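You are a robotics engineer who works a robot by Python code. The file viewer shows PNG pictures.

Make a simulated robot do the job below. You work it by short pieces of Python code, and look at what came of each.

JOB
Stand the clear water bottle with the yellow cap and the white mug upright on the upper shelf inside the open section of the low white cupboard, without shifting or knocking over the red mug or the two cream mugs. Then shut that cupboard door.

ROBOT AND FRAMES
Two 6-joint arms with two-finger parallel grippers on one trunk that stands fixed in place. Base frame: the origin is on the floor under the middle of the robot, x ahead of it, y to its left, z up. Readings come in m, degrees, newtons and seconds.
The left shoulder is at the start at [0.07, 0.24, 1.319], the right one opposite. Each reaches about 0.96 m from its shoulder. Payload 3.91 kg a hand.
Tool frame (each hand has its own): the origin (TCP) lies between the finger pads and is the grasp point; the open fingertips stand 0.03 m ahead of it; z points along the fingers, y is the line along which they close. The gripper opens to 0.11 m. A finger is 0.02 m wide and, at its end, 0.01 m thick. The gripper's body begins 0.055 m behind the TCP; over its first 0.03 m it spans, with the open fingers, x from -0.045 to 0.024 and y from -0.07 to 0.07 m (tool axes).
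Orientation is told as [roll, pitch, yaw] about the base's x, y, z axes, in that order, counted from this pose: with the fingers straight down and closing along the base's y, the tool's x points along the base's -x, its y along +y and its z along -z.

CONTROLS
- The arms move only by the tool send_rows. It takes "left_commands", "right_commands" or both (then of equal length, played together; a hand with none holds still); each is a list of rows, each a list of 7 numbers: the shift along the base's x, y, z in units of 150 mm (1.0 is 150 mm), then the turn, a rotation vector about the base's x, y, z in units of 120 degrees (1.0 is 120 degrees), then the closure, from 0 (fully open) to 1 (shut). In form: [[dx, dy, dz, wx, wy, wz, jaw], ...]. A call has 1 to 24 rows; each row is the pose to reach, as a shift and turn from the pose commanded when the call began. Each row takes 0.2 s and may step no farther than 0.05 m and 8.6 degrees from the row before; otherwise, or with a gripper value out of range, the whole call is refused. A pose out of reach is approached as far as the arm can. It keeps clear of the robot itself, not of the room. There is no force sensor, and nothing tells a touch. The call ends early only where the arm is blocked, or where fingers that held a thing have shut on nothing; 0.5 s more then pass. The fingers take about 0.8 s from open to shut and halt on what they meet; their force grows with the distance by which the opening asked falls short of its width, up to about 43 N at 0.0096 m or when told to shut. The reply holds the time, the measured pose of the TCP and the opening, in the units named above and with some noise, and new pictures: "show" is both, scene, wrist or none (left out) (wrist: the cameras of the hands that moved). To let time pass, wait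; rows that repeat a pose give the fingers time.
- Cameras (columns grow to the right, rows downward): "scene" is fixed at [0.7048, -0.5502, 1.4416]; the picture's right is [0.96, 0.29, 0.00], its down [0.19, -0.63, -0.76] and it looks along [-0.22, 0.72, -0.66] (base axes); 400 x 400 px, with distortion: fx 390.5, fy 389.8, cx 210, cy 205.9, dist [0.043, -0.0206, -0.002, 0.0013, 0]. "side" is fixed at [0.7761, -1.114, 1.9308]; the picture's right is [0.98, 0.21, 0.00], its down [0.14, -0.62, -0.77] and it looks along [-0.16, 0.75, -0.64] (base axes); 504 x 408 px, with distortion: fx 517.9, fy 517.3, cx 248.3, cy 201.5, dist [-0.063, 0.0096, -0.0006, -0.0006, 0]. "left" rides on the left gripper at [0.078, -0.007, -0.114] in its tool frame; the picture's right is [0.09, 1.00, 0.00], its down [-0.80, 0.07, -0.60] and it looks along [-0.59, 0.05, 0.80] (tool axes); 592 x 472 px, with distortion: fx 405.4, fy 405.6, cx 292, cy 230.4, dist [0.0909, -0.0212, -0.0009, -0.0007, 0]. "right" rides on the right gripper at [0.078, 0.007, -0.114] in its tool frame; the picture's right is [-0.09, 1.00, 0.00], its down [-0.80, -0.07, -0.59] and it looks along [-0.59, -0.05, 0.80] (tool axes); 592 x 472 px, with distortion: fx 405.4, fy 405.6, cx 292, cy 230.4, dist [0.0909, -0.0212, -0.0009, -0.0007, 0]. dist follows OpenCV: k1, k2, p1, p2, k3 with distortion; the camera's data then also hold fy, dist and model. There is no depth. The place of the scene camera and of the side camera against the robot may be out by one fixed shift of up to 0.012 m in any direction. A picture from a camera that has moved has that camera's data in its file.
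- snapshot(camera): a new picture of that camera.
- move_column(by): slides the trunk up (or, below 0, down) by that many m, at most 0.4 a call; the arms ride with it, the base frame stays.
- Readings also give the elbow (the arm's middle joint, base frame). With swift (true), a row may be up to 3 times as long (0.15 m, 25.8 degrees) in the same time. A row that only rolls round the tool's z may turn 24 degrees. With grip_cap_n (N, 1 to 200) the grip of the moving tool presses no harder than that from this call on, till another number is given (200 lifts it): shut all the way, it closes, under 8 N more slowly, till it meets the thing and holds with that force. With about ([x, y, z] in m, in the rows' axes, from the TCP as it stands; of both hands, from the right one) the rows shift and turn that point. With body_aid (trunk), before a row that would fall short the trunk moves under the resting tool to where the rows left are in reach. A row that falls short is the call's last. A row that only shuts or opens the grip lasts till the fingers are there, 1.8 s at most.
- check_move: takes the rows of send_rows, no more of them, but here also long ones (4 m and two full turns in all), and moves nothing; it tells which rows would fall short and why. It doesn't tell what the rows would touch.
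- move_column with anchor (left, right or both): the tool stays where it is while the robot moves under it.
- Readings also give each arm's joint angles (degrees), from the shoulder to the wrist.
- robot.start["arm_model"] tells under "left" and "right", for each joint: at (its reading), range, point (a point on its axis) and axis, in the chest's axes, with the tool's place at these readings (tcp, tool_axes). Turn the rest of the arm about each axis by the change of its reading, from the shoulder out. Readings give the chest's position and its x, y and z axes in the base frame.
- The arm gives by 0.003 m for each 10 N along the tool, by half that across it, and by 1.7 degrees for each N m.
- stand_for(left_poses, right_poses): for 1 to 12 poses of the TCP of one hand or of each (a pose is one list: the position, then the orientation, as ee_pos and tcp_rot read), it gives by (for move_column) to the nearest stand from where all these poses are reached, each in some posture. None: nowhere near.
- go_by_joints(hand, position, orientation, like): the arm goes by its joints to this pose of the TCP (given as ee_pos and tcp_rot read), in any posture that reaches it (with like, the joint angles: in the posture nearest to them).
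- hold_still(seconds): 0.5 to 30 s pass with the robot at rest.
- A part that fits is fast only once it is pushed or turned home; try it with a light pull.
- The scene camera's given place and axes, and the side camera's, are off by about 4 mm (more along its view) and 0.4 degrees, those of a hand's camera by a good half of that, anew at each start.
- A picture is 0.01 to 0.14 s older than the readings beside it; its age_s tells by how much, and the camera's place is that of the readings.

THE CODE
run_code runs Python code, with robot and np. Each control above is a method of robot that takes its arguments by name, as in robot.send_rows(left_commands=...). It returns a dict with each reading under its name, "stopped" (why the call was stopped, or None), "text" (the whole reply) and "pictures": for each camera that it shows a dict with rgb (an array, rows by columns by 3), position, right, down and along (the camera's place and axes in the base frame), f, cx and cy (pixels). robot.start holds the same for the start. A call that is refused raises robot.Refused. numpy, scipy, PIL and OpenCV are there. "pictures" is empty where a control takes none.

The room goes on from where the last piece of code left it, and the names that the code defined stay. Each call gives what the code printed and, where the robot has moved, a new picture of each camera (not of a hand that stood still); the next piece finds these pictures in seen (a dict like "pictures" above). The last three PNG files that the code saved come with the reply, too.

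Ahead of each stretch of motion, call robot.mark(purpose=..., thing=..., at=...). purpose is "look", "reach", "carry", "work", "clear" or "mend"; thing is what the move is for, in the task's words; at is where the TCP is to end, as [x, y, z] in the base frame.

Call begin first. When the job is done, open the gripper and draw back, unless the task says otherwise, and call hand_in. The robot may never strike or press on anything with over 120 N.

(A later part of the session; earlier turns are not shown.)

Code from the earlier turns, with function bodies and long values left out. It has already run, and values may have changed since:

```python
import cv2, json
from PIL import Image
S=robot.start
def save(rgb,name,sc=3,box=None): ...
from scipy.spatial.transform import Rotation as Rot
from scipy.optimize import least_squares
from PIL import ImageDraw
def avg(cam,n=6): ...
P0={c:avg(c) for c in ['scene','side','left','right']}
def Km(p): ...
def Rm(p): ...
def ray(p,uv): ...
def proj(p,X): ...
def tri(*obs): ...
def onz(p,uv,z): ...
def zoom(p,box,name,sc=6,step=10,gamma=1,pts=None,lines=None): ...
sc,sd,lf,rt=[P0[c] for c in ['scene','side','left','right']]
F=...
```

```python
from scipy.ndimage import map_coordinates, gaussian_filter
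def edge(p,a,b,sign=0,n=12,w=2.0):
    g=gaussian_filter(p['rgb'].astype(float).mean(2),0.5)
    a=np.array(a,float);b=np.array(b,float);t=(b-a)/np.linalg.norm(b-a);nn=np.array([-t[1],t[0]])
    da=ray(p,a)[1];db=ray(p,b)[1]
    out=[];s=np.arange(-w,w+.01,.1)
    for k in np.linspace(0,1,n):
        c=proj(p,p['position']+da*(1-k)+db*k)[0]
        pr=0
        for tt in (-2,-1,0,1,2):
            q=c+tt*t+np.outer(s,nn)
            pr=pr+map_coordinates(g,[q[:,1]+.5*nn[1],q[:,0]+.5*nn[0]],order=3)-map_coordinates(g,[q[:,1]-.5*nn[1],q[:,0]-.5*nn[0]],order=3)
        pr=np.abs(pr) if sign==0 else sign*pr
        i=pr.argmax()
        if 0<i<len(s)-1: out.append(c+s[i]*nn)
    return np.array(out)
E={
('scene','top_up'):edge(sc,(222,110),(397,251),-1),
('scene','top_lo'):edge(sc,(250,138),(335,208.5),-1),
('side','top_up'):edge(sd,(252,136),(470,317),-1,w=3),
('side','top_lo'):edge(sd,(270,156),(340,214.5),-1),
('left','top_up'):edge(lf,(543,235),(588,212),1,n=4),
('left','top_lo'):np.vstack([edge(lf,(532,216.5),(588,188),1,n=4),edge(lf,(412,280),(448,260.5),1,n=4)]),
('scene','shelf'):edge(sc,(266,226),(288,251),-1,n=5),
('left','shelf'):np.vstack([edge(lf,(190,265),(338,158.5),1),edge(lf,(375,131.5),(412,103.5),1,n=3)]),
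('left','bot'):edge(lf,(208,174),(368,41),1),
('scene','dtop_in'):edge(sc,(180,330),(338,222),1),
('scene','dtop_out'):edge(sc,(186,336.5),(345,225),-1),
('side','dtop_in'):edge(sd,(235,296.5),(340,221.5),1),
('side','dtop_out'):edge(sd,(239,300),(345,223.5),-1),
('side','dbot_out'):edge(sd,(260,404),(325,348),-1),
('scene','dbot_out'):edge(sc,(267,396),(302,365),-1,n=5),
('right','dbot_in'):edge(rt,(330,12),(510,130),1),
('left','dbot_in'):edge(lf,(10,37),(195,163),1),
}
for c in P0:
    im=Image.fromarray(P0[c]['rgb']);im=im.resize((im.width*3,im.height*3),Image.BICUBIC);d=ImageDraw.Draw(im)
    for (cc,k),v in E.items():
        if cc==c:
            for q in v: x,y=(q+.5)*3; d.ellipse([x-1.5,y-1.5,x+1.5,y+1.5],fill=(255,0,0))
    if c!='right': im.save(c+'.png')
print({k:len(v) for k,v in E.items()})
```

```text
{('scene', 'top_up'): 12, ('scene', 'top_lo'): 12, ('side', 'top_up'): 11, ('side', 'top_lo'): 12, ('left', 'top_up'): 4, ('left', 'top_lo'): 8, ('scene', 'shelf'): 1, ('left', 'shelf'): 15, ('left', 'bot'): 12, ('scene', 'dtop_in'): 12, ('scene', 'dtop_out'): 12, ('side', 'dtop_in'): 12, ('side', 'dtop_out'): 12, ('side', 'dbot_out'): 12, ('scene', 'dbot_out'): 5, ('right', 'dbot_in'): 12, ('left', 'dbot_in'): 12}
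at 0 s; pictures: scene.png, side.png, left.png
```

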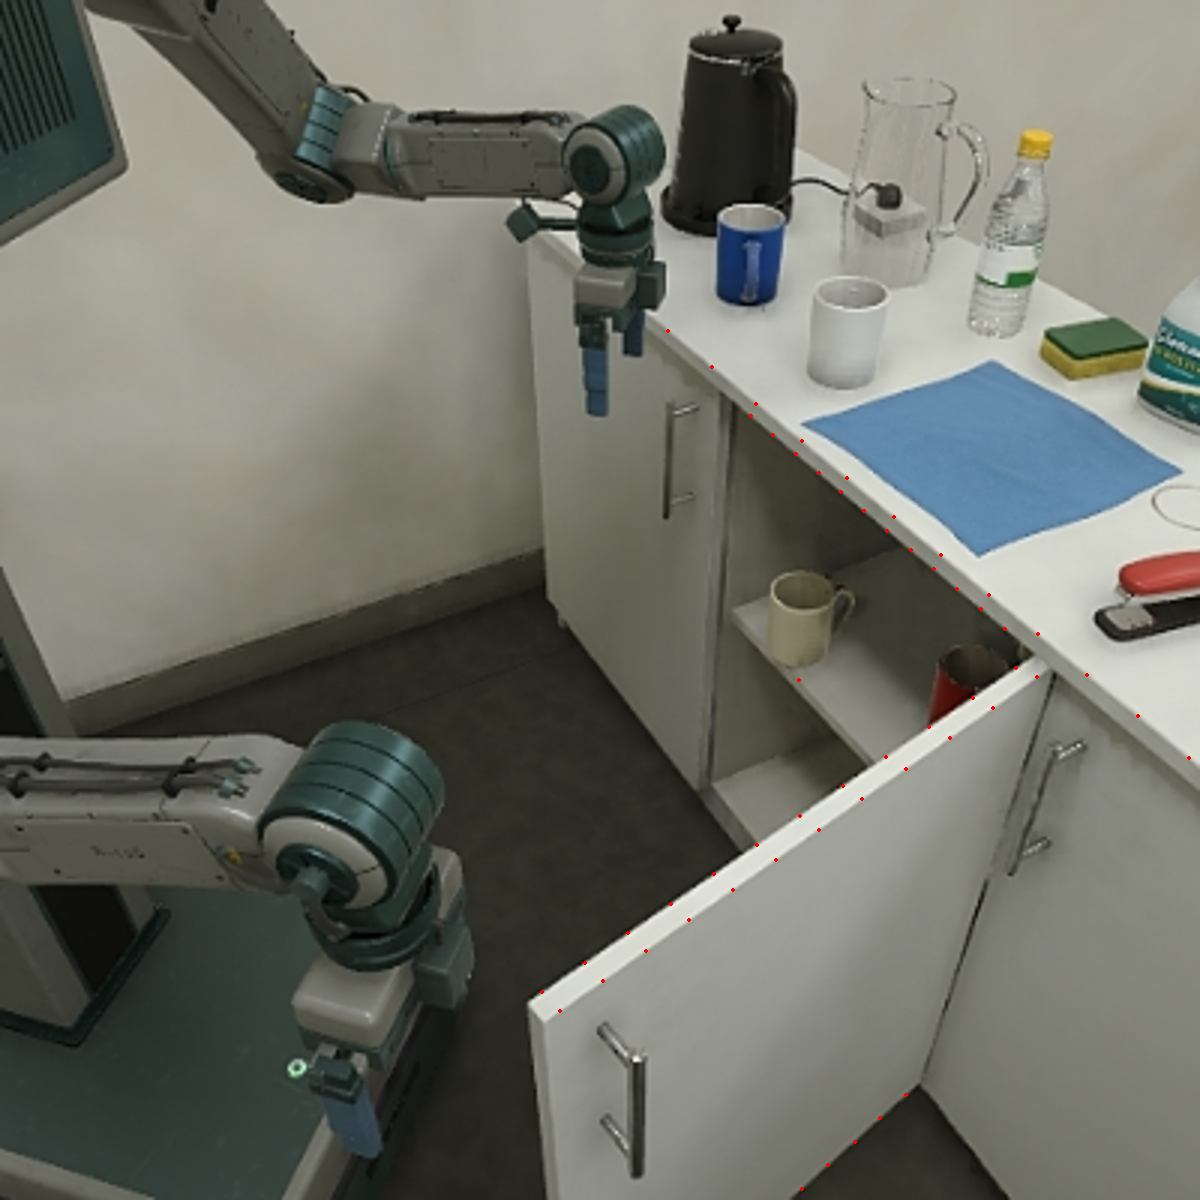

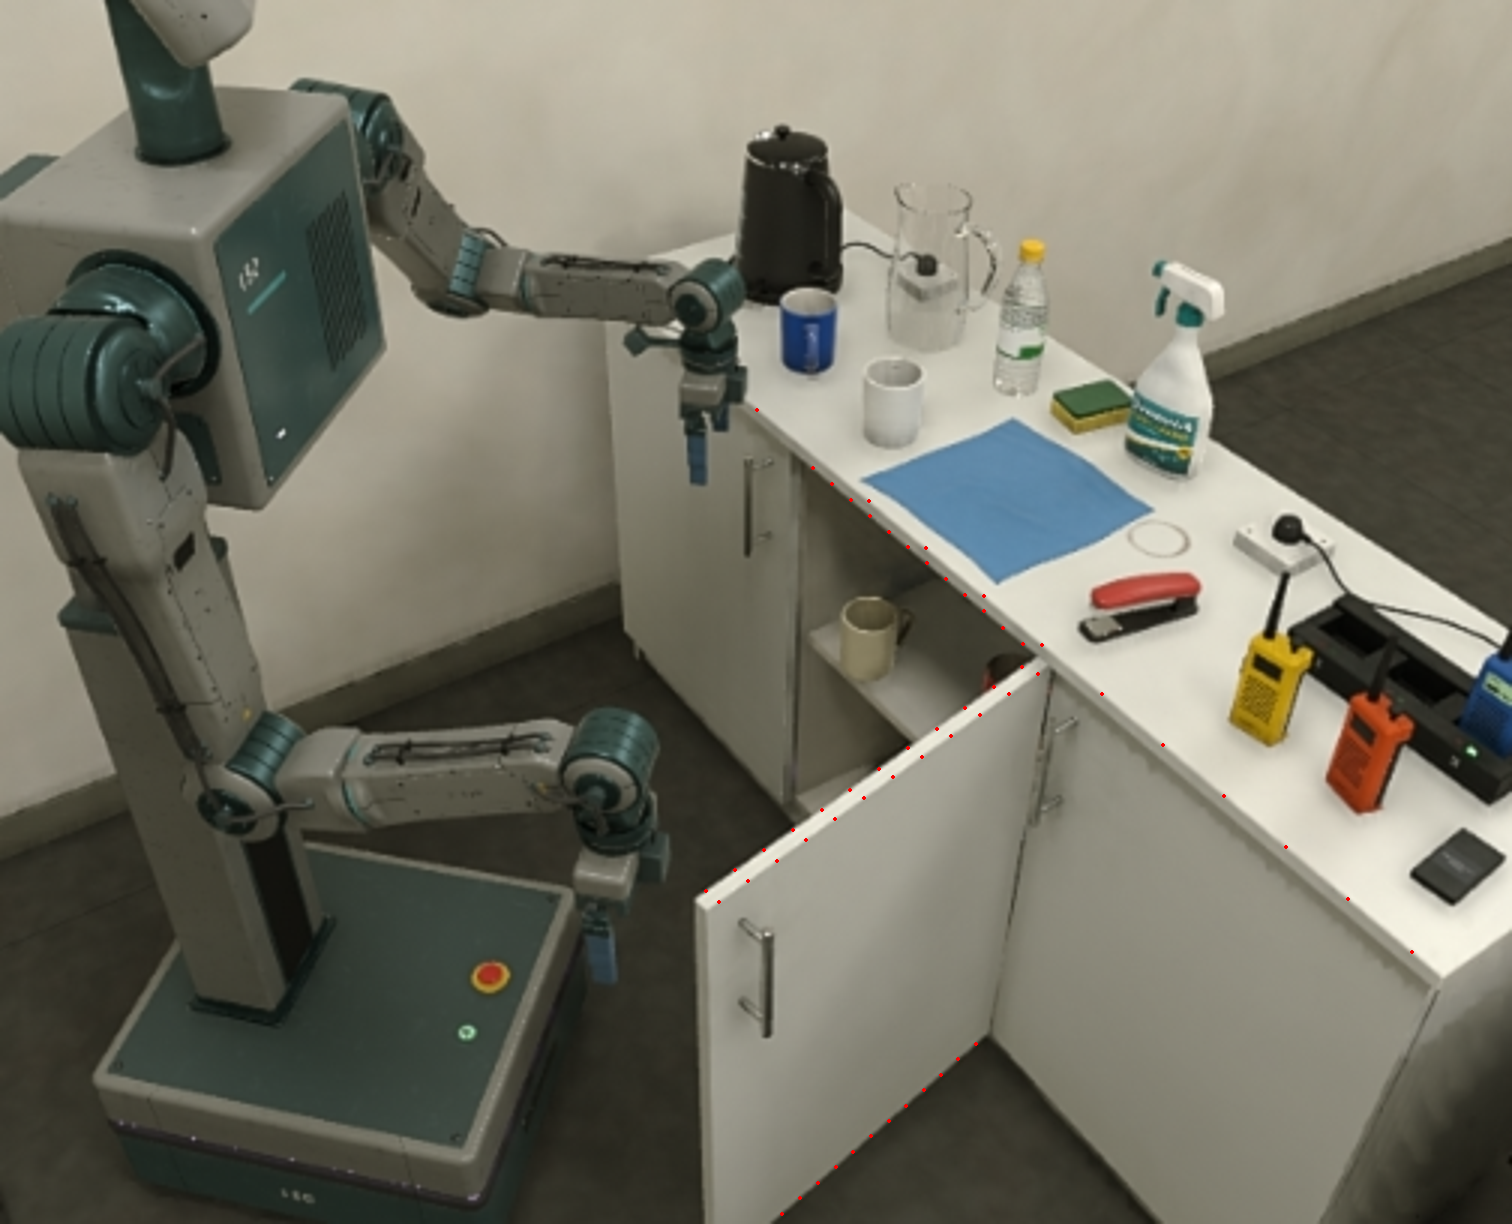

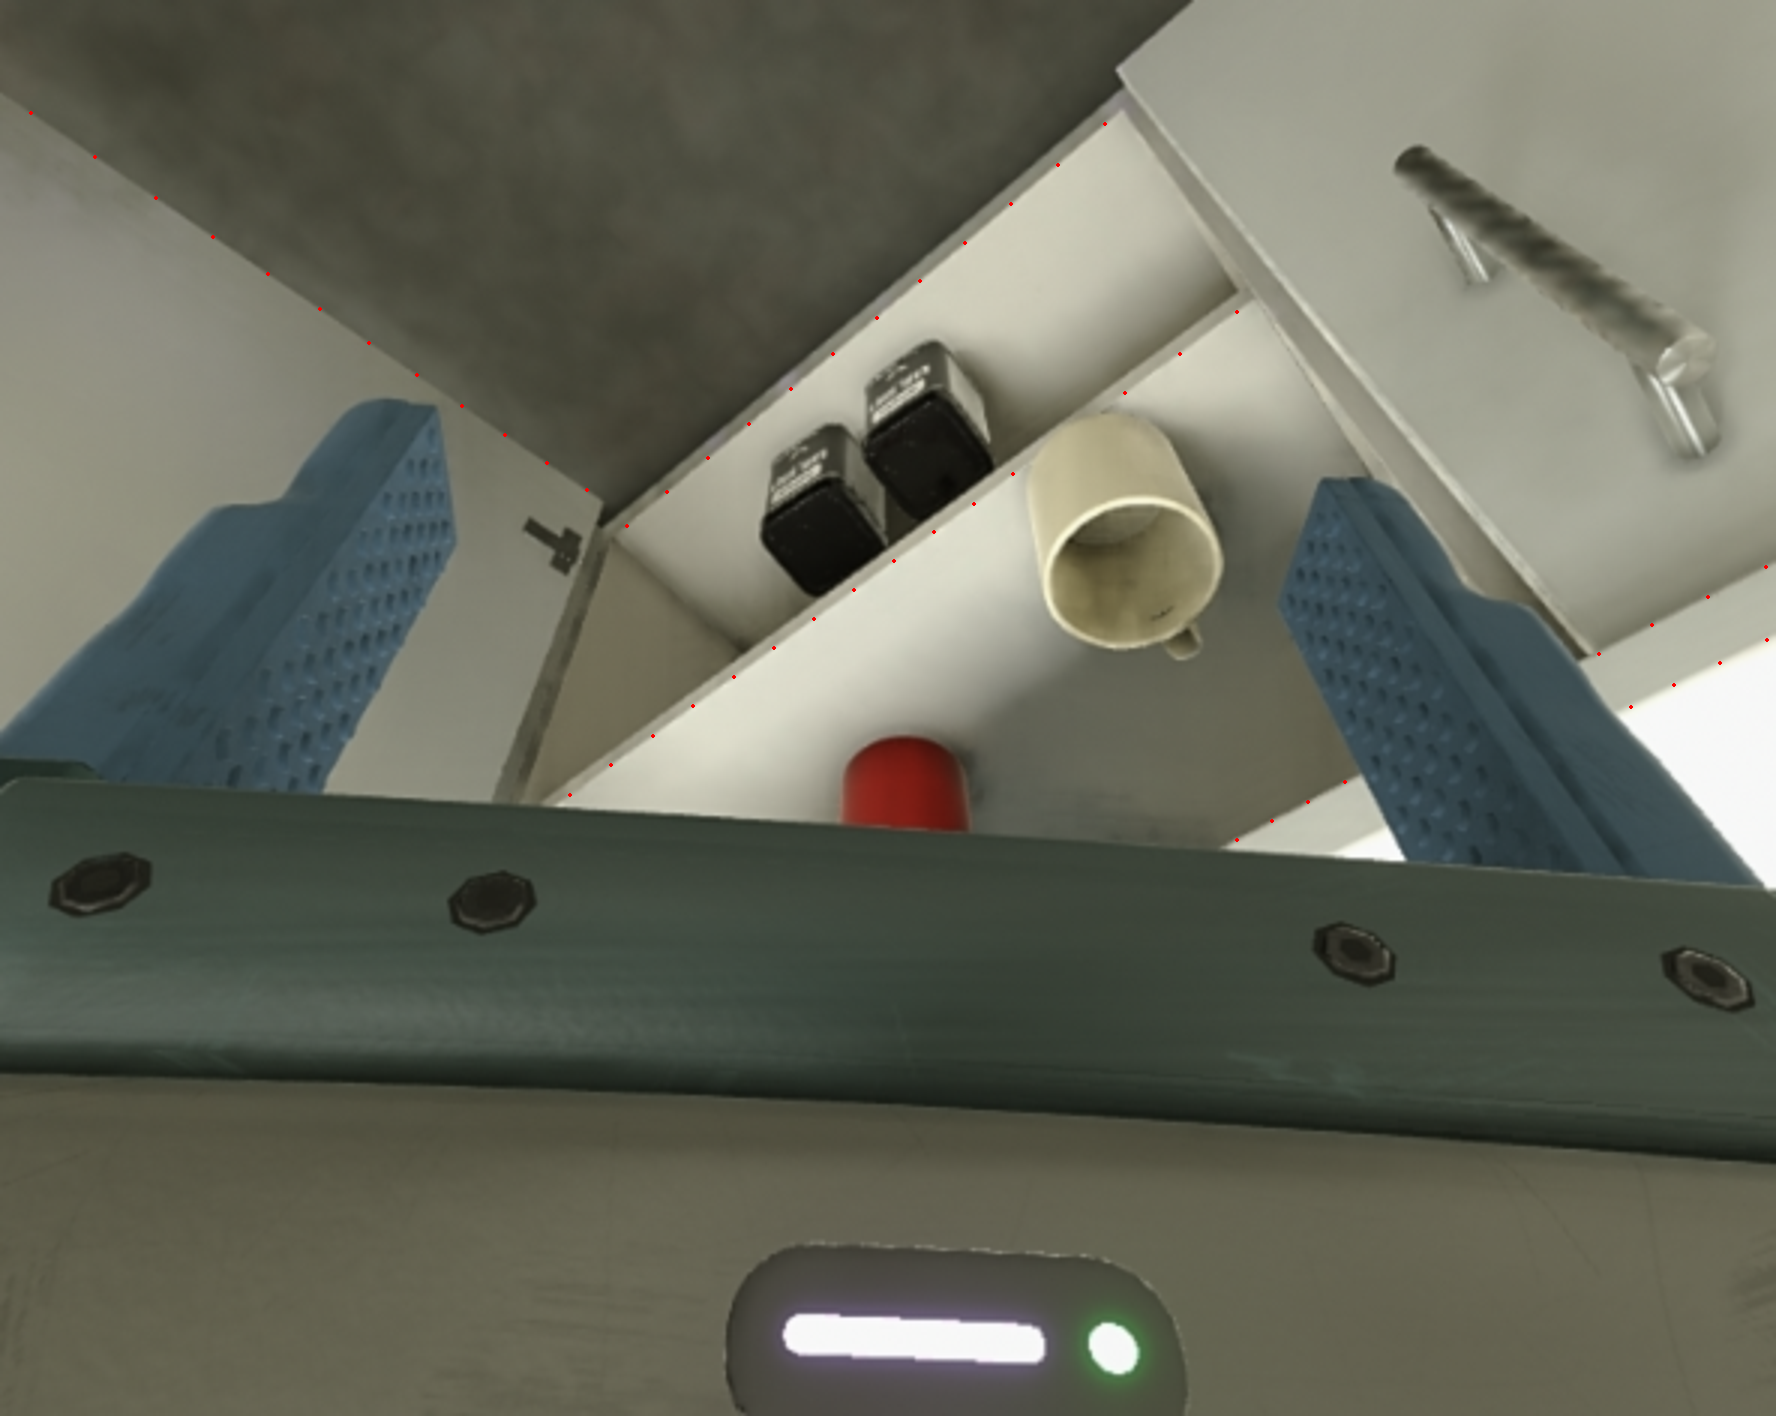

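```python
R0=np.diag([-1.,1,-1])
def Rtool(rpy): return Rot.from_euler('xyz',rpy,degrees=True).as_matrix()@R0
def rpy(R): return Rot.from_matrix(R@R0).as_euler('xyz',degrees=True)
def boxl(lo,hi):
    c=np.array([[x,y,z] for x in (lo[0],hi[0]) for y in (lo[1],hi[1]) for z in (lo[2],hi[2])])
    return [c[[0,1,3,2,0,4,5,7,6,4]],c[[1,5]],c[[3,7]],c[[2,6]]]
def handlines(r,h):
    p=np.array(r[h+'_ee_pos']);R=Rtool(r[h+'_tcp_rot']);o=r[h+'_opening']/2
    L=boxl((-.01,o,-.03),(.01,o+.01,.03))+boxl((-.01,-o-.01,-.03),(.01,-o,.03))+boxl((-.045,-.07,-.085),(.024,.07,-.055))
    L+=[np.array([[0,0,0],[0,0,-.19]]),np.array([[0,0,-.114],[.078,0,-.114]])]
    return [p+l@R.T for l in L]
zoom(sc,(150,20,250,150),'a.png',8,lines=handlines(S,'left'),gamma=.7)
zoom(sc,(70,230,180,400),'b.png',7,lines=handlines(S,'right'),gamma=.7)
zoom(sd,(190,75,270,170),'c.png',10,lines=handlines(S,'left'),gamma=.7)
```

```text
at 0 s; pictures: a.png, b.png, c.png
```

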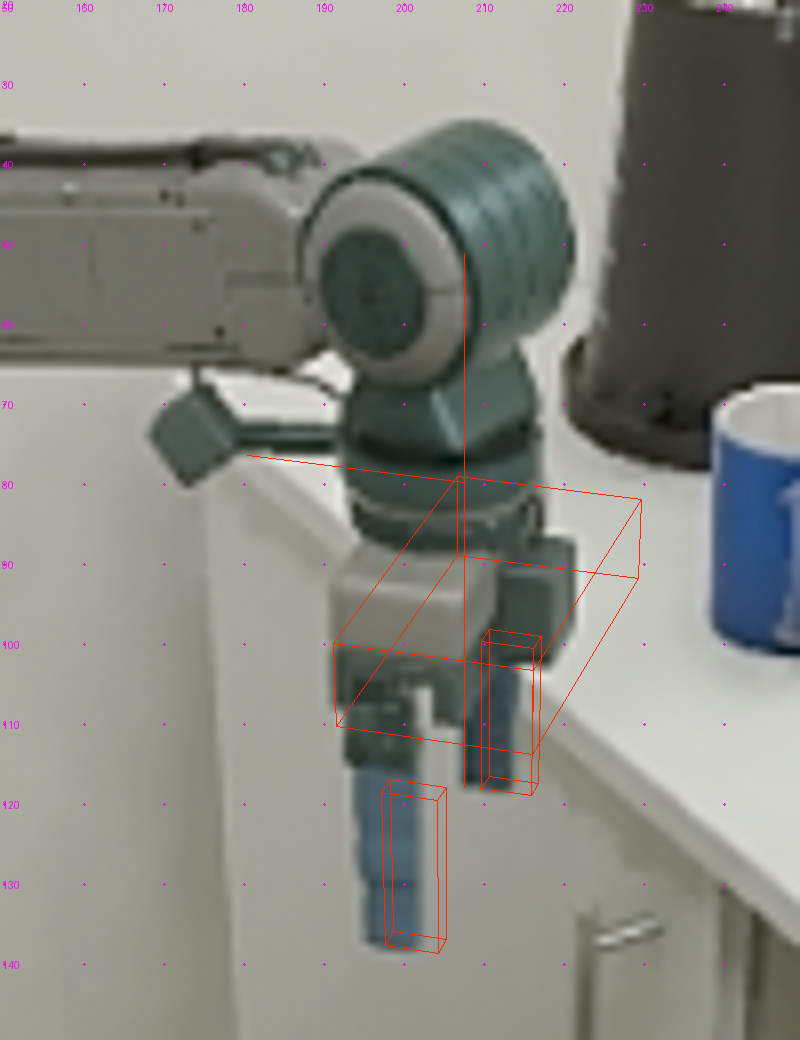

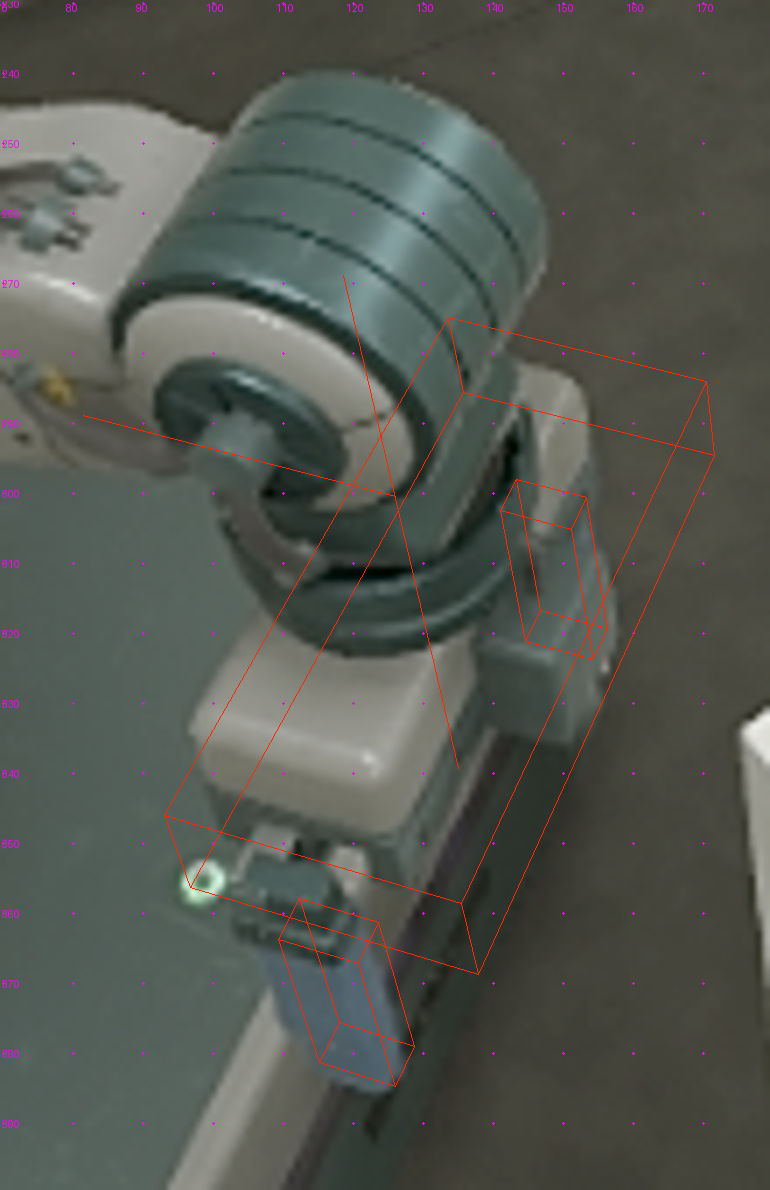

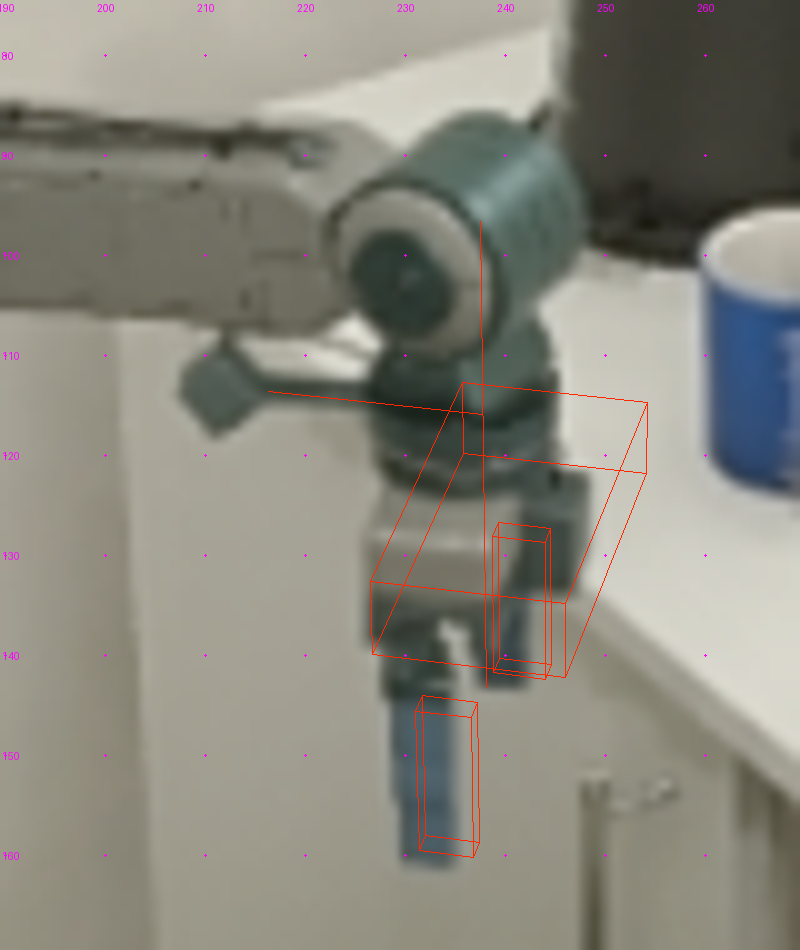

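```python
par0=dict(th=42.,Ox=.486,Oy=.607,W=.55,zb=.088,zs=.433,ws=.01,zt=.81,zu=.78,wt=-.02,
  dx=.5276,dy=-.1884,da=48.,dt=.018,dzt=.775,dzb=.074,dL=.55,hx=.406,hy=.606,hz1=.737,hz0=.572,ha=.04,hb=.05,
  c1x=.58,c1y=.45,c2x=.76,c2y=.3,c3x=.94,c3y=.51,c4x=.75,c4y=.66,cmx=.589,cmy=.563,cmz=.53,lx=.466,ly=.6,
  bx=.746,by=.76,bz=1.02,mx=.6,my=.59,mz=.9)
keys=list(par0)
def adj(p,d):
    q=dict(p);R=Rm(p);q['position']=np.array(p['position'])+R.T@d[:3]
    R2=Rot.from_rotvec(d[3:6]).as_matrix()@R;q['right'],q['down'],q['along']=R2;return q
def unpack(x):
    m=dict(zip(keys,x));c=x[len(keys):]
    D={n:c[6*i:6*i+6] for i,n in enumerate(['scene','side','left','right'])};return m,D,c[24:27]
def fixcam(p,n,D,sh):
    q=adj(p,D[n])
    if n in('scene','side'): q['position']=q['position']+sh
    return q
def frame(m):
    t=np.radians(m['th']);N=np.array([np.cos(t),np.sin(t),0]);U=np.array([np.sin(t),-np.cos(t),0]);O=np.array([m['Ox'],m['Oy'],0])
    return O,U,N
Z=np.array([0,0,1.])
def lres(p,uvs,A,d):
    n=np.cross(A-p['position'],d);n/=np.linalg.norm(n)
    x=cv2.undistortPoints(np.array(uvs,float)[:,None],Km(p),np.array(p['dist']))[:,0];x=np.c_[x,np.ones(len(x))]
    nc=Rm(p)@n
    return x@nc/np.linalg.norm(nc[:2])*p['f']*min(1,(3/len(x))**.5)
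extra=[]
def res(x,verb=False):
    m,D,sh=unpack(x);C={n:fixcam(P0[n],n,D,sh) for n in P0};O,U,N=frame(m);X=lambda u,w,z:O+u*U+w*N+z*Z
    a=np.radians(m['da']);dd=np.array([np.cos(a),np.sin(a),0]);dn=np.array([np.sin(a),-np.cos(a),0]);Dp=np.array([m['dx'],m['dy'],0])
    L={'top_up':(X(0,m['wt'],m['zt']),U),'top_lo':(X(0,m['wt'],m['zu']),U),'shelf':(X(0,m['ws'],m['zs']),U),'bot':(X(0,0,m['zb']),U),
       'dtop_in':(Dp+Z*m['dzt'],dd),'dtop_out':(Dp+Z*m['dzt']+dn*m['dt'],dd),'dbot_in':(Dp+Z*m['dzb'],dd),'dbot_out':(Dp+Z*m['dzb']+dn*m['dt'],dd)}
    r={}
    for (c,k),v in E.items(): r[c,k]=lres(C[c],v,*L[k])/.3
    nm={id(P0[c]):c for c in P0}
    Pt={'shelfL':X(0,m['ws'],m['zs']),'botL':X(0,0,m['zb']),'handle_top':[m['hx'],m['hy'],m['hz1']],'handle_bot':[m['hx'],m['hy'],m['hz0']],
        'cream_rim':[m['cmx'],m['cmy'],m['cmz']],'Ldoor_bot':[m['lx'],m['ly'],m['dzb']],'cap':[m['bx'],m['by'],m['bz']],'wrim':[m['mx'],m['my'],m['mz']],'doortop_in':Dp+Z*m['dzt']}
    for i in '1234': Pt['cloth'+i]=[m['c%sx'%i],m['c%sy'%i],m['zt']+.001]
    for k,v in F.items():
        for p,uv in v: r[nm[id(p)],k]=(proj(C[nm[id(p)]],Pt[k])[0]-uv)/(1.5 if k.startswith('handle') and nm[id(p)]=='left' else .6)
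    hp=Dp+dd*m['ha']+dn*m['hb'];pl=np.array(S['left_ee_pos']);pr=np.array(S['right_ee_pos'])
    for i,(c,Xp,uv,s) in enumerate([('scene',hp+Z*m['hz1'],(212.2,351),1),('side',hp+Z*m['hz1'],(255.3,310.2),1),('scene',hp+Z*m['hz0'],(211.7,390.3),1),('side',hp+Z*m['hz0'],(255,344),1),
        ('left',X(m['W'],0,m['zb']),(203,178),1),('right',X(m['W'],0,m['zb']),(533,148),2),('right',Dp+Z*m['dzb'],(323,7.5),.7),('left',Dp+dd*m['dL']+Z*m['dzb'],(200.7,166.7),1),
        ('scene',pl+[0,-.064,-.03],(198,138.2),.6),('scene',pl+[0,.055,-.03],(210.3,118.2),.6),('side',pl+[0,-.064,-.03],(232.2,161.2),.6),('side',pl+[0,.055,-.03],(239.7,143.2),.6),('scene',pr+[0,-.064,-.03],(120,384.5),1.2),
        ('scene',[m['mx'],m['my'],m['zt']],(279.8,123.8),1),('side',[m['mx'],m['my'],m['zt']],(296.3,144.2),1),('scene',[m['bx'],m['by'],m['zt']],(331,109),1),('side',[m['bx'],m['by'],m['zt']],(337.8,128.8),1)]):
        r[c,i]=(proj(C[c],Xp)[0]-uv)/s
    for f in extra: r.update(f(m,D,sh,X))
    r['gap']=np.array([(m['zu']-m['dzt']-.003)/.003])
    for n in D:
        k=1 if n in('scene','side') else .55
        r['prior',n]=D[n]/(k*np.array([.003,.003,.005,.005,.005,.005]))
    r['sh']=sh/.006
    if verb:
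        for k,v in r.items():
            if np.abs(v).max()>1.2: print(k,np.round(v,1))
    return np.concatenate(list(r.values()))
F['doortop_in']=[(sc,(175.2,334)),(sd,(231,299.3)),(rt,(407,250.5))]
def fit():
    global M,DC,SH,O,U,N
    o=least_squares(res,np.r_[[par0[k] for k in keys],np.zeros(27)],x_scale='jac',loss='soft_l1')
    sdv=np.sqrt(np.diag(np.linalg.pinv(o.jac.T@o.jac)));M,DC,SH=unpack(o.x);res(o.x,True)
    print(' '.join('%s=%.4f(%.4f)'%(k,M[k],s) for k,s in zip(keys,sdv)));print(DC,SH);O,U,N=frame(M)
fit()
def CW(u,w,z): return O+u*U+w*N+z*Z
def toC(X): X=np.array(X)-O; return np.stack([X@U,X@N,X@Z],-1)
def fx(p,n): return fixcam(p,n,DC,SH)
C0={n:fx(P0[n],n) for n in P0}
print('cream',toC([M['cmx'],M['cmy'],M['cmz']]),'mug',toC([M['mx'],M['my'],M['mz']]),'bottle',toC([M['bx'],M['by'],M['bz']]),'door',toC([M['dx'],M['dy'],0]))
for h in (.08,.095,.11): print('red',toC(onz(C0['scene'],(324,221.5),M['zs']+h)),'cream2 left edge',toC(onz(C0['scene'],(339,216),M['zs']+h)))
print(toC(onz(C0['left'],(301,245),M['zs'])),toC(onz(C0['scene'],(339,218),M['zs'])))
for k,uv in dict(blue=(248.3,97),jug=(294,90),sponge=(364,119),kettle=(242,70),spray=(396,135)).items(): print(k,onz(C0['scene'],uv,M['zt']),toC(onz(C0['scene'],uv,M['zt'])))
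print(toC([.07,.24,1.319]),toC([.07,-.24,1.319]),toC(S['left_ee_pos']),toC(S['right_ee_pos']))
```

```text
('left', 4) [ 1.6 -0.3]
('right', 5) [-1.2  1.5]
('prior', 'right') [ 1.5  0.3 -0.1  1.1  0.3  0.4]
th=45.0194(0.1174) Ox=0.4918(0.0019) Oy=0.6071(0.0030) W=0.5027(0.0047) zb=0.0930(0.0056) zs=0.4335(0.0041) ws=0.0143(0.0018) zt=0.7953(0.0032) zu=0.7774(0.0035) wt=-0.0266(0.0040) dx=0.5287(0.0013) dy=-0.1861(0.0020) da=54.9736(0.1144) dt=0.0178(0.0005) dzt=0.7755(0.0019) dzb=0.0759(0.0042) dL=0.5200(0.0040) hx=0.4117(0.0014) hy=0.6112(0.0029) hz1=0.7377(0.0030) hz0=0.5711(0.0036) ha=0.0460(0.0021) hb=0.0545(0.0019) c1x=0.5778(0.0020) c1y=0.5083(0.0057) c2x=0.7691(0.0019) c2y=0.3303(0.0048) c3x=0.9496(0.0025) c3y=0.5233(0.0058) c4x=0.7586(0.0022) c4y=0.7001(0.0068) cmx=0.5948(0.0018) cmy=0.5666(0.0025) cmz=0.5290(0.0031) lx=0.4711(0.0020) ly=0.6020(0.0032) bx=0.7553(0.0020) by=0.7782(0.0082) bz=1.0117(0.0034) mx=0.6011(0.0019) my=0.6258(0.0074) mz=0.8887(0.0041)
{'scene': array([-0.0007, -0.0032, -0.0005,  0.0033, -0.0055, -0.0059]), 'side': array([ 0.0009,  0.003 , -0.0003, -0.004 , -0.0027, -0.0017]), 'left': array([-0.0002, -0.0001,  0.0008,  0.0028, -0.0005,  0.0004]), 'right': array([ 0.0025,  0.0005, -0.0003,  0.003 ,  0.0008,  0.0011])} [ 0.0007 -0.0006  0.0008]
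cream [0.1015 0.0442 0.529 ] mug [0.0641 0.0905 0.8887] bottle [0.0655 0.3073 1.0117] door [ 0.5868 -0.5351  0.    ]
red [0.2938 0.1499 0.5135] cream2 left edge [0.2972 0.2145 0.5135]
red [0.3046 0.1368 0.5285] cream2 left edge [0.308  0.2003 0.5285]
red [0.3155 0.1236 0.5435] cream2 left edge [0.3188 0.1861 0.5435]
[0.2862 0.1111 0.4335] [0.2481 0.2824 0.4335]
blue [0.4595 0.7919 0.7953] [-0.1535  0.1078  0.7953]
jug [0.6136 0.896  0.7953] [-0.1181  0.2904  0.7953]
sponge [0.8663 0.7338 0.7953] [0.1754 0.3544 0.7953]
kettle [0.3817 1.0286 0.7953] [-0.3758  0.2203  0.7953]
spray [0.9618 0.6535 0.7953] [0.2997 0.365  0.7953]
[-0.0389 -0.5579  1.319 ] [ 0.3004 -0.8974  1.319 ] [ 0.0588 -0.1864  0.8879] [ 0.5853 -0.6108  0.8154]
at 0 s; pictures: none, as the robot has not moved
```

```python
from scipy.interpolate import CubicSpline, PchipInterpolator
AM=S['arm_model'];JI=[0,1,3,4,5,6]
def rodr(a,t):
    K=np.array([[0,-a[2],a[1]],[a[2],0,-a[0]],[-a[1],a[0],0]]);return np.eye(3)+np.sin(t)*K+(1-np.cos(t))*K@K
def fk(h,q,cz):
    m=AM[h];R=np.eye(3);t=np.zeros(3);pts=[]
    for i in range(7):
        p=np.array(m['point'][i]);pts.append(R@p+t)
        if i==2: continue
        a=np.array(m['axis'][i]);Q=rodr(a/np.linalg.norm(a),np.radians(q[i]-m['at'][i]))
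        t=t+R@(p-Q@p);R=R@Q
    A=np.array(S['chest axes']).T;c=np.array([.0029,.001,cz])
    return c+A@(R@m['tcp']+t),A@R@np.array(m['tool_axes']).T,c+np.array(pts)@A.T
def ik(h,p,R,cz,q0):
    rg=np.array(AM[h]['range'])[JI]
    def f(x):
        q=np.zeros(7);q[JI]=x;a,b,_=fk(h,q,cz);return np.r_[(a-p)*5,Rot.from_matrix(b@R.T).as_rotvec()]
    o=least_squares(f,np.clip(np.array(q0)[JI],rg[:,0]+.1,rg[:,1]-.1),bounds=(rg[:,0],rg[:,1]));q=np.zeros(7);q[JI]=o.x
    return q,np.linalg.norm(o.fun)
def YP(yaw,pitch,roll=0):  # pitch = degrees below the horizontal
    return Rtool([0,-(90-pitch),yaw])@rodr([0,0,1],np.radians(roll))
def grid(lo,hi,s=.008):
    return np.stack(np.meshgrid(*[np.linspace(a,b,max(2,int((b-a)/s)+1)) for a,b in zip(lo,hi)]),-1).reshape(-1,3)
def handpts(op):
    o=op/2
    fi=np.vstack([grid((-.01,o,.005),(.01,o+.01,.03),.005),grid((-.012,o,-.055),(.012,o+.016,.005),.006)])
    return {'finger':(np.vstack([fi,fi*[1,-1,1]]),0),'body':(np.vstack([grid((-.024,-.07,-.105),(.024,.07,-.055)),grid((-.045,-.04,-.1),(-.024,.04,-.055))]),0),
      'cam':(np.array([[.088,0,-.125],[.06,0,-.125]]),.025),'wrist':(np.array([[0,0,-.13],[0,0,-.16],[0,0,-.19]]),.055)}
def sdbox(P,lo,hi):
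    d=np.maximum(np.array(lo)-P,P-np.array(hi));return np.linalg.norm(np.maximum(d,0),axis=1)+np.minimum(d.max(1),0)
def sdcyl(P,u,w,r,z0,z1):
    d=np.c_[np.hypot(P[:,0]-u,P[:,1]-w)-r,np.maximum(z0-P[:,2],P[:,2]-z1)];return np.linalg.norm(np.maximum(d,0),axis=1)+np.minimum(d.max(1),0)
CY={'cream1':(.1015,.044,.041,.43,.53),'red':(.305,.137,.042,.43,.53),'cream2':(.32,.24,.042,.43,.53),'blue':(-.153,.108,.045,.79,.9),'blueH':(-.105,.07,.015,.79,.89),'jug':(-.118,.29,.065,.79,1.04),'jugH':(-.045,.345,.025,.85,1.0),'sponge':(.175,.354,.055,.79,.83),'spray':(.3,.365,.06,.79,1.08),'bottle':(.0655,.307,.031,.79,1.012)}
DOOR=[None]
def dists(Pw):
    P=toC(Pw);d={'top':sdbox(P,(-.6,M['wt'],M['zu']),(1.1,.42,M['zt'])),'shelf':sdbox(P,(0,M['ws'],M['zs']-.018),(M['W'],.4,M['zs'])),'L':sdbox(P,(-.6,-.022,0),(0,.4,.78)),'R':sdbox(P,(M['W'],-.022,0),(1.1,.4,.78)),'Lhandle':sdcyl(P,-.06,-.053,.01,.57,.74)}
    a=np.radians(M['da']);dd=np.array([np.cos(a),np.sin(a),0]);dn=np.array([np.sin(a),-np.cos(a),0]);Q=Pw-[M['dx'],M['dy'],0]
    d['door']=sdbox(np.c_[Q@dd,Q@dn,Q[:,2]],(0,0,.07),(.52,.018,.776))
    for k,v in CY.items(): d[k]=sdcyl(P,*v)
    return d
def sim(h,poses,cz,q0,op=.11,held=None,lim=.05,every=3):
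    q=np.array(q0);best={};HP=handpts(op)
    if held is not None: HP['held']=(held,0)
    for i,(p,R) in enumerate(poses):
        q2,e=ik(h,p,R,cz,q);dq=np.abs(q2-q).max();q=q2;pts=fk(h,q,cz)[2]
        if i%every==0 or i==len(poses)-1 or e>.005: print(i,np.round(toC(p),3),np.round(q[JI]),'dq %.0f'%dq,'ERR %.3f'%e if e>.005 else '')
        parts={k:(p+v@R.T,r) for k,(v,r) in HP.items()};parts['fore']=(np.linspace(pts[3],pts[5],15),.06);parts['upper']=(np.linspace(pts[1],pts[3],12),.065)
        for k,(v,r) in parts.items():
            for o,d in dists(v).items():
                if d.min()-r<best.get((k,o),(lim,))[0]: best[k,o]=(round(float(d.min()-r),3),i)
    print(sorted(best.items(),key=lambda a:a[1]));return q
from scipy.interpolate import BSpline
def path(ctrl,v=.04,wmax=7.,ramp=(3,4),n=None):
    # smooth B-spline through the first and last of the control poses, eased in and out
    Rr=ctrl[0][1];X=np.array([np.r_[p,Rot.from_matrix(R@Rr.T).as_rotvec()] for p,R in ctrl]);k=min(2,len(X)-1)
    kn=np.r_[[0]*k,np.linspace(0,1,len(X)-k+1),[1]*k];Y=BSpline(kn,X,k)(np.linspace(0,1,600));d=np.diff(Y,axis=0)
    s=np.r_[0,np.cumsum(np.maximum(np.linalg.norm(d[:,:3],axis=1)/v,np.degrees(np.linalg.norm(d[:,3:],axis=1))/wmax))]
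    m=n or 2
    while True:
        i=np.arange(m);sp=np.minimum(1,np.minimum((i+1)/(ramp[0]+.01),(m-i-.3)/(ramp[1]+.01)))
        if n or sp.sum()>=s[-1]: break
        m+=1
    ss=np.cumsum(sp)/sp.sum()*s[-1];Yi=np.array([np.interp(ss,s,Y[:,j]) for j in range(6)]).T
    return [(y[:3],Rot.from_rotvec(y[3:]).as_matrix()@Rr) for y in Yi]
CMD={h:(np.array(S[h+'_ee_pos']),Rtool(S[h+'_tcp_rot'])) for h in('left','right')};LAST=[S]
def rows(h,poses,jaw):
    p0,Q=CMD[h];jaw=np.broadcast_to(jaw,len(poses))
    return [[float(x) for x in np.r_[(p-p0)/.15,Rot.from_matrix(R@Q.T).as_rotvec(degrees=True)/120,j]] for (p,R),j in zip(poses,jaw)]
def rep(r):
    LAST[0]=r;print('stopped',r['stopped'],'t',r['time_s'],'chest',r['chest position'])
    for h in CMD: print(h,r[h+'_ee_pos'],'C',toC(r[h+'_ee_pos']),'err',np.array(r[h+'_ee_pos'])-CMD[h][0],Rot.from_matrix(Rtool(r[h+'_tcp_rot'])@CMD[h][1].T).as_rotvec(degrees=True).round(1),'open',r[h+'_opening'],r[h+'_joint angles'])
def go(left=None,right=None,**kw):
    a={h+'_commands':rows(h,*v) for h,v in(('left',left),('right',right)) if v is not None}
    r=robot.send_rows(**a,**kw)
    for h,v in(('left',left),('right',right)):
        if v is not None: CMD[h]=v[0][-1]
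    rep(r)
    if r['stopped']: print(r['text'])
    return r
Rg=YP(60,36);mug=np.array([M['mx'],M['my'],M['zt']]);hd=np.array([np.cos(np.radians(60)),np.sin(np.radians(60)),0])
pre=mug-hd*.125+Z*.10
pl=path([CMD['left'],(pre-hd*.05+Z*.005,YP(50,45)),(pre,Rg)]);print(len(pl))
q=sim('left',pl,1.3177,S['left_joint angles'])
g=mug+Z*.062-Rg[:,2]*.008
q=sim('left',[(g,Rg),(CW(.3,-.13,.9),YP(30,36))],1.3177,q,every=1)
q=sim('left',[(CW(.3,-.13,.55),YP(30,36)),(CW(.415,.07,.5),YP(28,36)),(CW(.225,.06,.555),YP(35,20)),(CW(.1,-.12,.7),YP(40,20)),(CW(.06,-.1,.92),YP(40,20)),(CW(.0655,.3,.915),YP(40,20))],.9677,q,every=1)
pr=path([CMD['right'],(np.array([.42,-.21,.93]),YP(42,41))],n=len(pl))
qr=sim('right',pr,1.3177,S['right_joint angles']);sim('right',[(pr[-1][0]-Z*.35,pr[-1][1])],.9677,qr)
sim('right',[(CMD['right'][0]-Z*.35,CMD['right'][1])],.9677,S['right_joint angles'])
print(robot.check_move(left_commands=rows('left',pl,0),right_commands=rows('right',pr,0))['text'])
```

```text
15
0 [ 0.06  -0.183  0.888] [  -7.   44.  115.   44. -100.   19.] dq 1 
3 [ 0.073 -0.154  0.891] [ -7.  42. 116.  33. -93.  30.] dq 5 
6 [ 0.086 -0.12   0.894] [ -6.  37. 115.  16. -88.  41.] dq 6 
9 [ 0.096 -0.082  0.896] [ -3.  30. 111.  -3. -84.  51.] dq 7 
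12 [ 0.099 -0.043  0.896] [  1.  25. 104. -20. -79.  62.] dq 4 
14 [ 0.096 -0.03   0.895] [  3.  24. 101. -24. -78.  64.] dq 1 
[]
0 [0.066 0.084 0.862] [ 12.  30.  79. -18. -64.  65.] dq 22 
1 [ 0.3  -0.13  0.9 ] [  6.  -2. 103. -29. -62.  32.] dq 33 
[(('finger', 'top'), (0.041, 0))]
0 [ 0.3  -0.13  0.55] [  6.  -2. 103. -29. -62.  32.] dq 0 
1 [0.415 0.07  0.5  ] [ 39.   4.  46. -30. -39.  42.] dq 57 
2 [0.225 0.06  0.555] [ 15.  18.  82. -32. -42.  53.] dq 36 
3 [ 0.1  -0.12  0.7 ] [-10.  32. 132. -24. -77.  56.] dq 50 
4 [ 0.06 -0.1   0.92] [  4.  90. 142.  23. -93.  89.] dq 58 
5 [0.066 0.3   0.915] [ 55.  44.  61.   8. -53.  18.] dq 81 
[(('body', 'bottle'), (0.012, 5)), (('finger', 'red'), (0.016, 1)), (('finger', 'R'), (0.017, 1)), (('finger', 'cream1'), (0.021, 2)), (('finger', 'bottle'), (0.023, 5)), (('finger', 'jugH'), (0.024, 5)), (('body', 'cream1'), (0.025, 2)), (('fore', 'top'), (0.029, 5)), (('body', 'R'), (0.03, 1)), (('body', 'door'), (0.036, 1)), (('finger', 'door'), (0.037, 1)), (('finger', 'shelf'), (0.041, 1)), (('wrist', 'bottle'), (0.043, 5)), (('fore', 'L'), (0.045, 5)), (('body', 'red'), (0.046, 1)), (('finger', 'jug'), (0.046, 5)), (('body', 'jug'), (0.048, 5))]
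0 [ 0.584 -0.611  0.819] [   4.   -0.  105.    0. -108.   -1.] dq 1 
3 [ 0.571 -0.615  0.844] [  -1.    2.  114.    7. -102.   -7.] dq 3 
6 [ 0.557 -0.62   0.872] [ -6.   6. 121.  17. -93. -14.] dq 4 
9 [ 0.542 -0.624  0.9  ] [-12.  12. 127.  29. -82. -20.] dq 4 
12 [ 0.53  -0.628  0.924] [-16.  18. 130.  41. -70. -27.] dq 3 
14 [ 0.527 -0.629  0.93 ] [-17.  20. 130.  43. -67. -29.] dq 1 
[(('finger', 'door'), (0.048, 0))]
0 [ 0.527 -0.629  0.58 ] [-17.  20. 130.  43. -67. -29.] dq 0 
[]
0 [ 0.585 -0.611  0.465] [   5.   -0.  103.   -0. -108.   -0.] dq 0 
[(('body', 'door'), (0.016, 0)), (('fore', 'door'), (0.016, 0)), (('wrist', 'door'), (0.021, 0)), (('finger', 'door'), (0.043, 0))]
every row is in reach
at 0 s; pictures: scene, side
```

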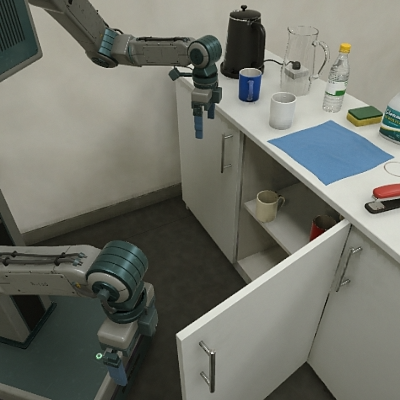

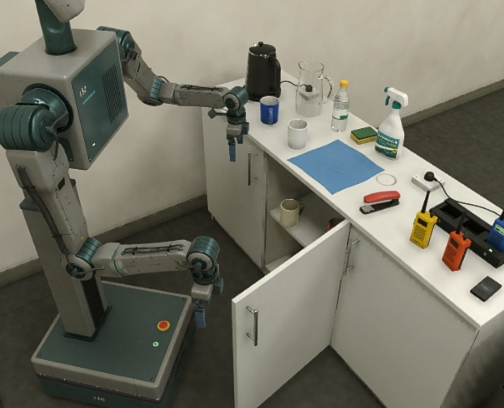

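```python
robot.mark(purpose='reach',thing='white mug',at=[float(x) for x in g])
r=go(left=(pl,0),right=(pr,0))
P1={c:avg(c,5) for c in ['scene','side','left','right']};S1=r
def cuplines():
    W=M['W'];L=[]
    for a,b in [((0,M['ws'],M['zs']),(W,M['ws'],M['zs'])),((0,0,M['zb']),(W,0,M['zb'])),((0,0,M['zb']),(0,0,M['zu'])),((W,0,M['zb']),(W,0,M['zu'])),((-.3,M['wt'],M['zt']),(.8,M['wt'],M['zt'])),((-.3,M['wt'],M['zu']),(.8,M['wt'],M['zu'])),((W,M['ws'],M['zs']),(W,.38,M['zs'])),((0,M['ws'],M['zs']),(0,.38,M['zs']))]:
        L.append(np.linspace(CW(*a),CW(*b),20))
    return L
def circ(u,w,r,z): return np.array([CW(u+r*np.cos(t),w+r*np.sin(t),z) for t in np.linspace(0,2*np.pi,40)])
zoom(fx(P1['right'],'right'),(0,0,440,280),'a.png',3,step=20,gamma=.8)
zoom(fx(P1['left'],'left'),(80,0,520,290),'b.png',3,step=20)
```

```text
stopped None t 4.3 chest [0.0026, 0.0001, 1.3182]
left [0.538, 0.5181, 0.8981] C [ 0.0956 -0.0303  0.8981] err [-0.0006  0.0006  0.0028] [ 0.   0.1 -0.1] open 0.1099 [2.2, 24.3, 0.0, 102.3, -23.4, -78.6, 64.1]
right [0.4192, -0.2109, 0.9303] C [ 0.5269 -0.63    0.9303] err [-0.0008 -0.0009  0.0003] [-0.1  0.1 -0.1] open 0.1097 [-17.1, 20.1, 0.0, 130.5, 43.0, -67.3, -28.4]
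at 4 s; pictures: scene, right, left, side, a.png, b.png
```

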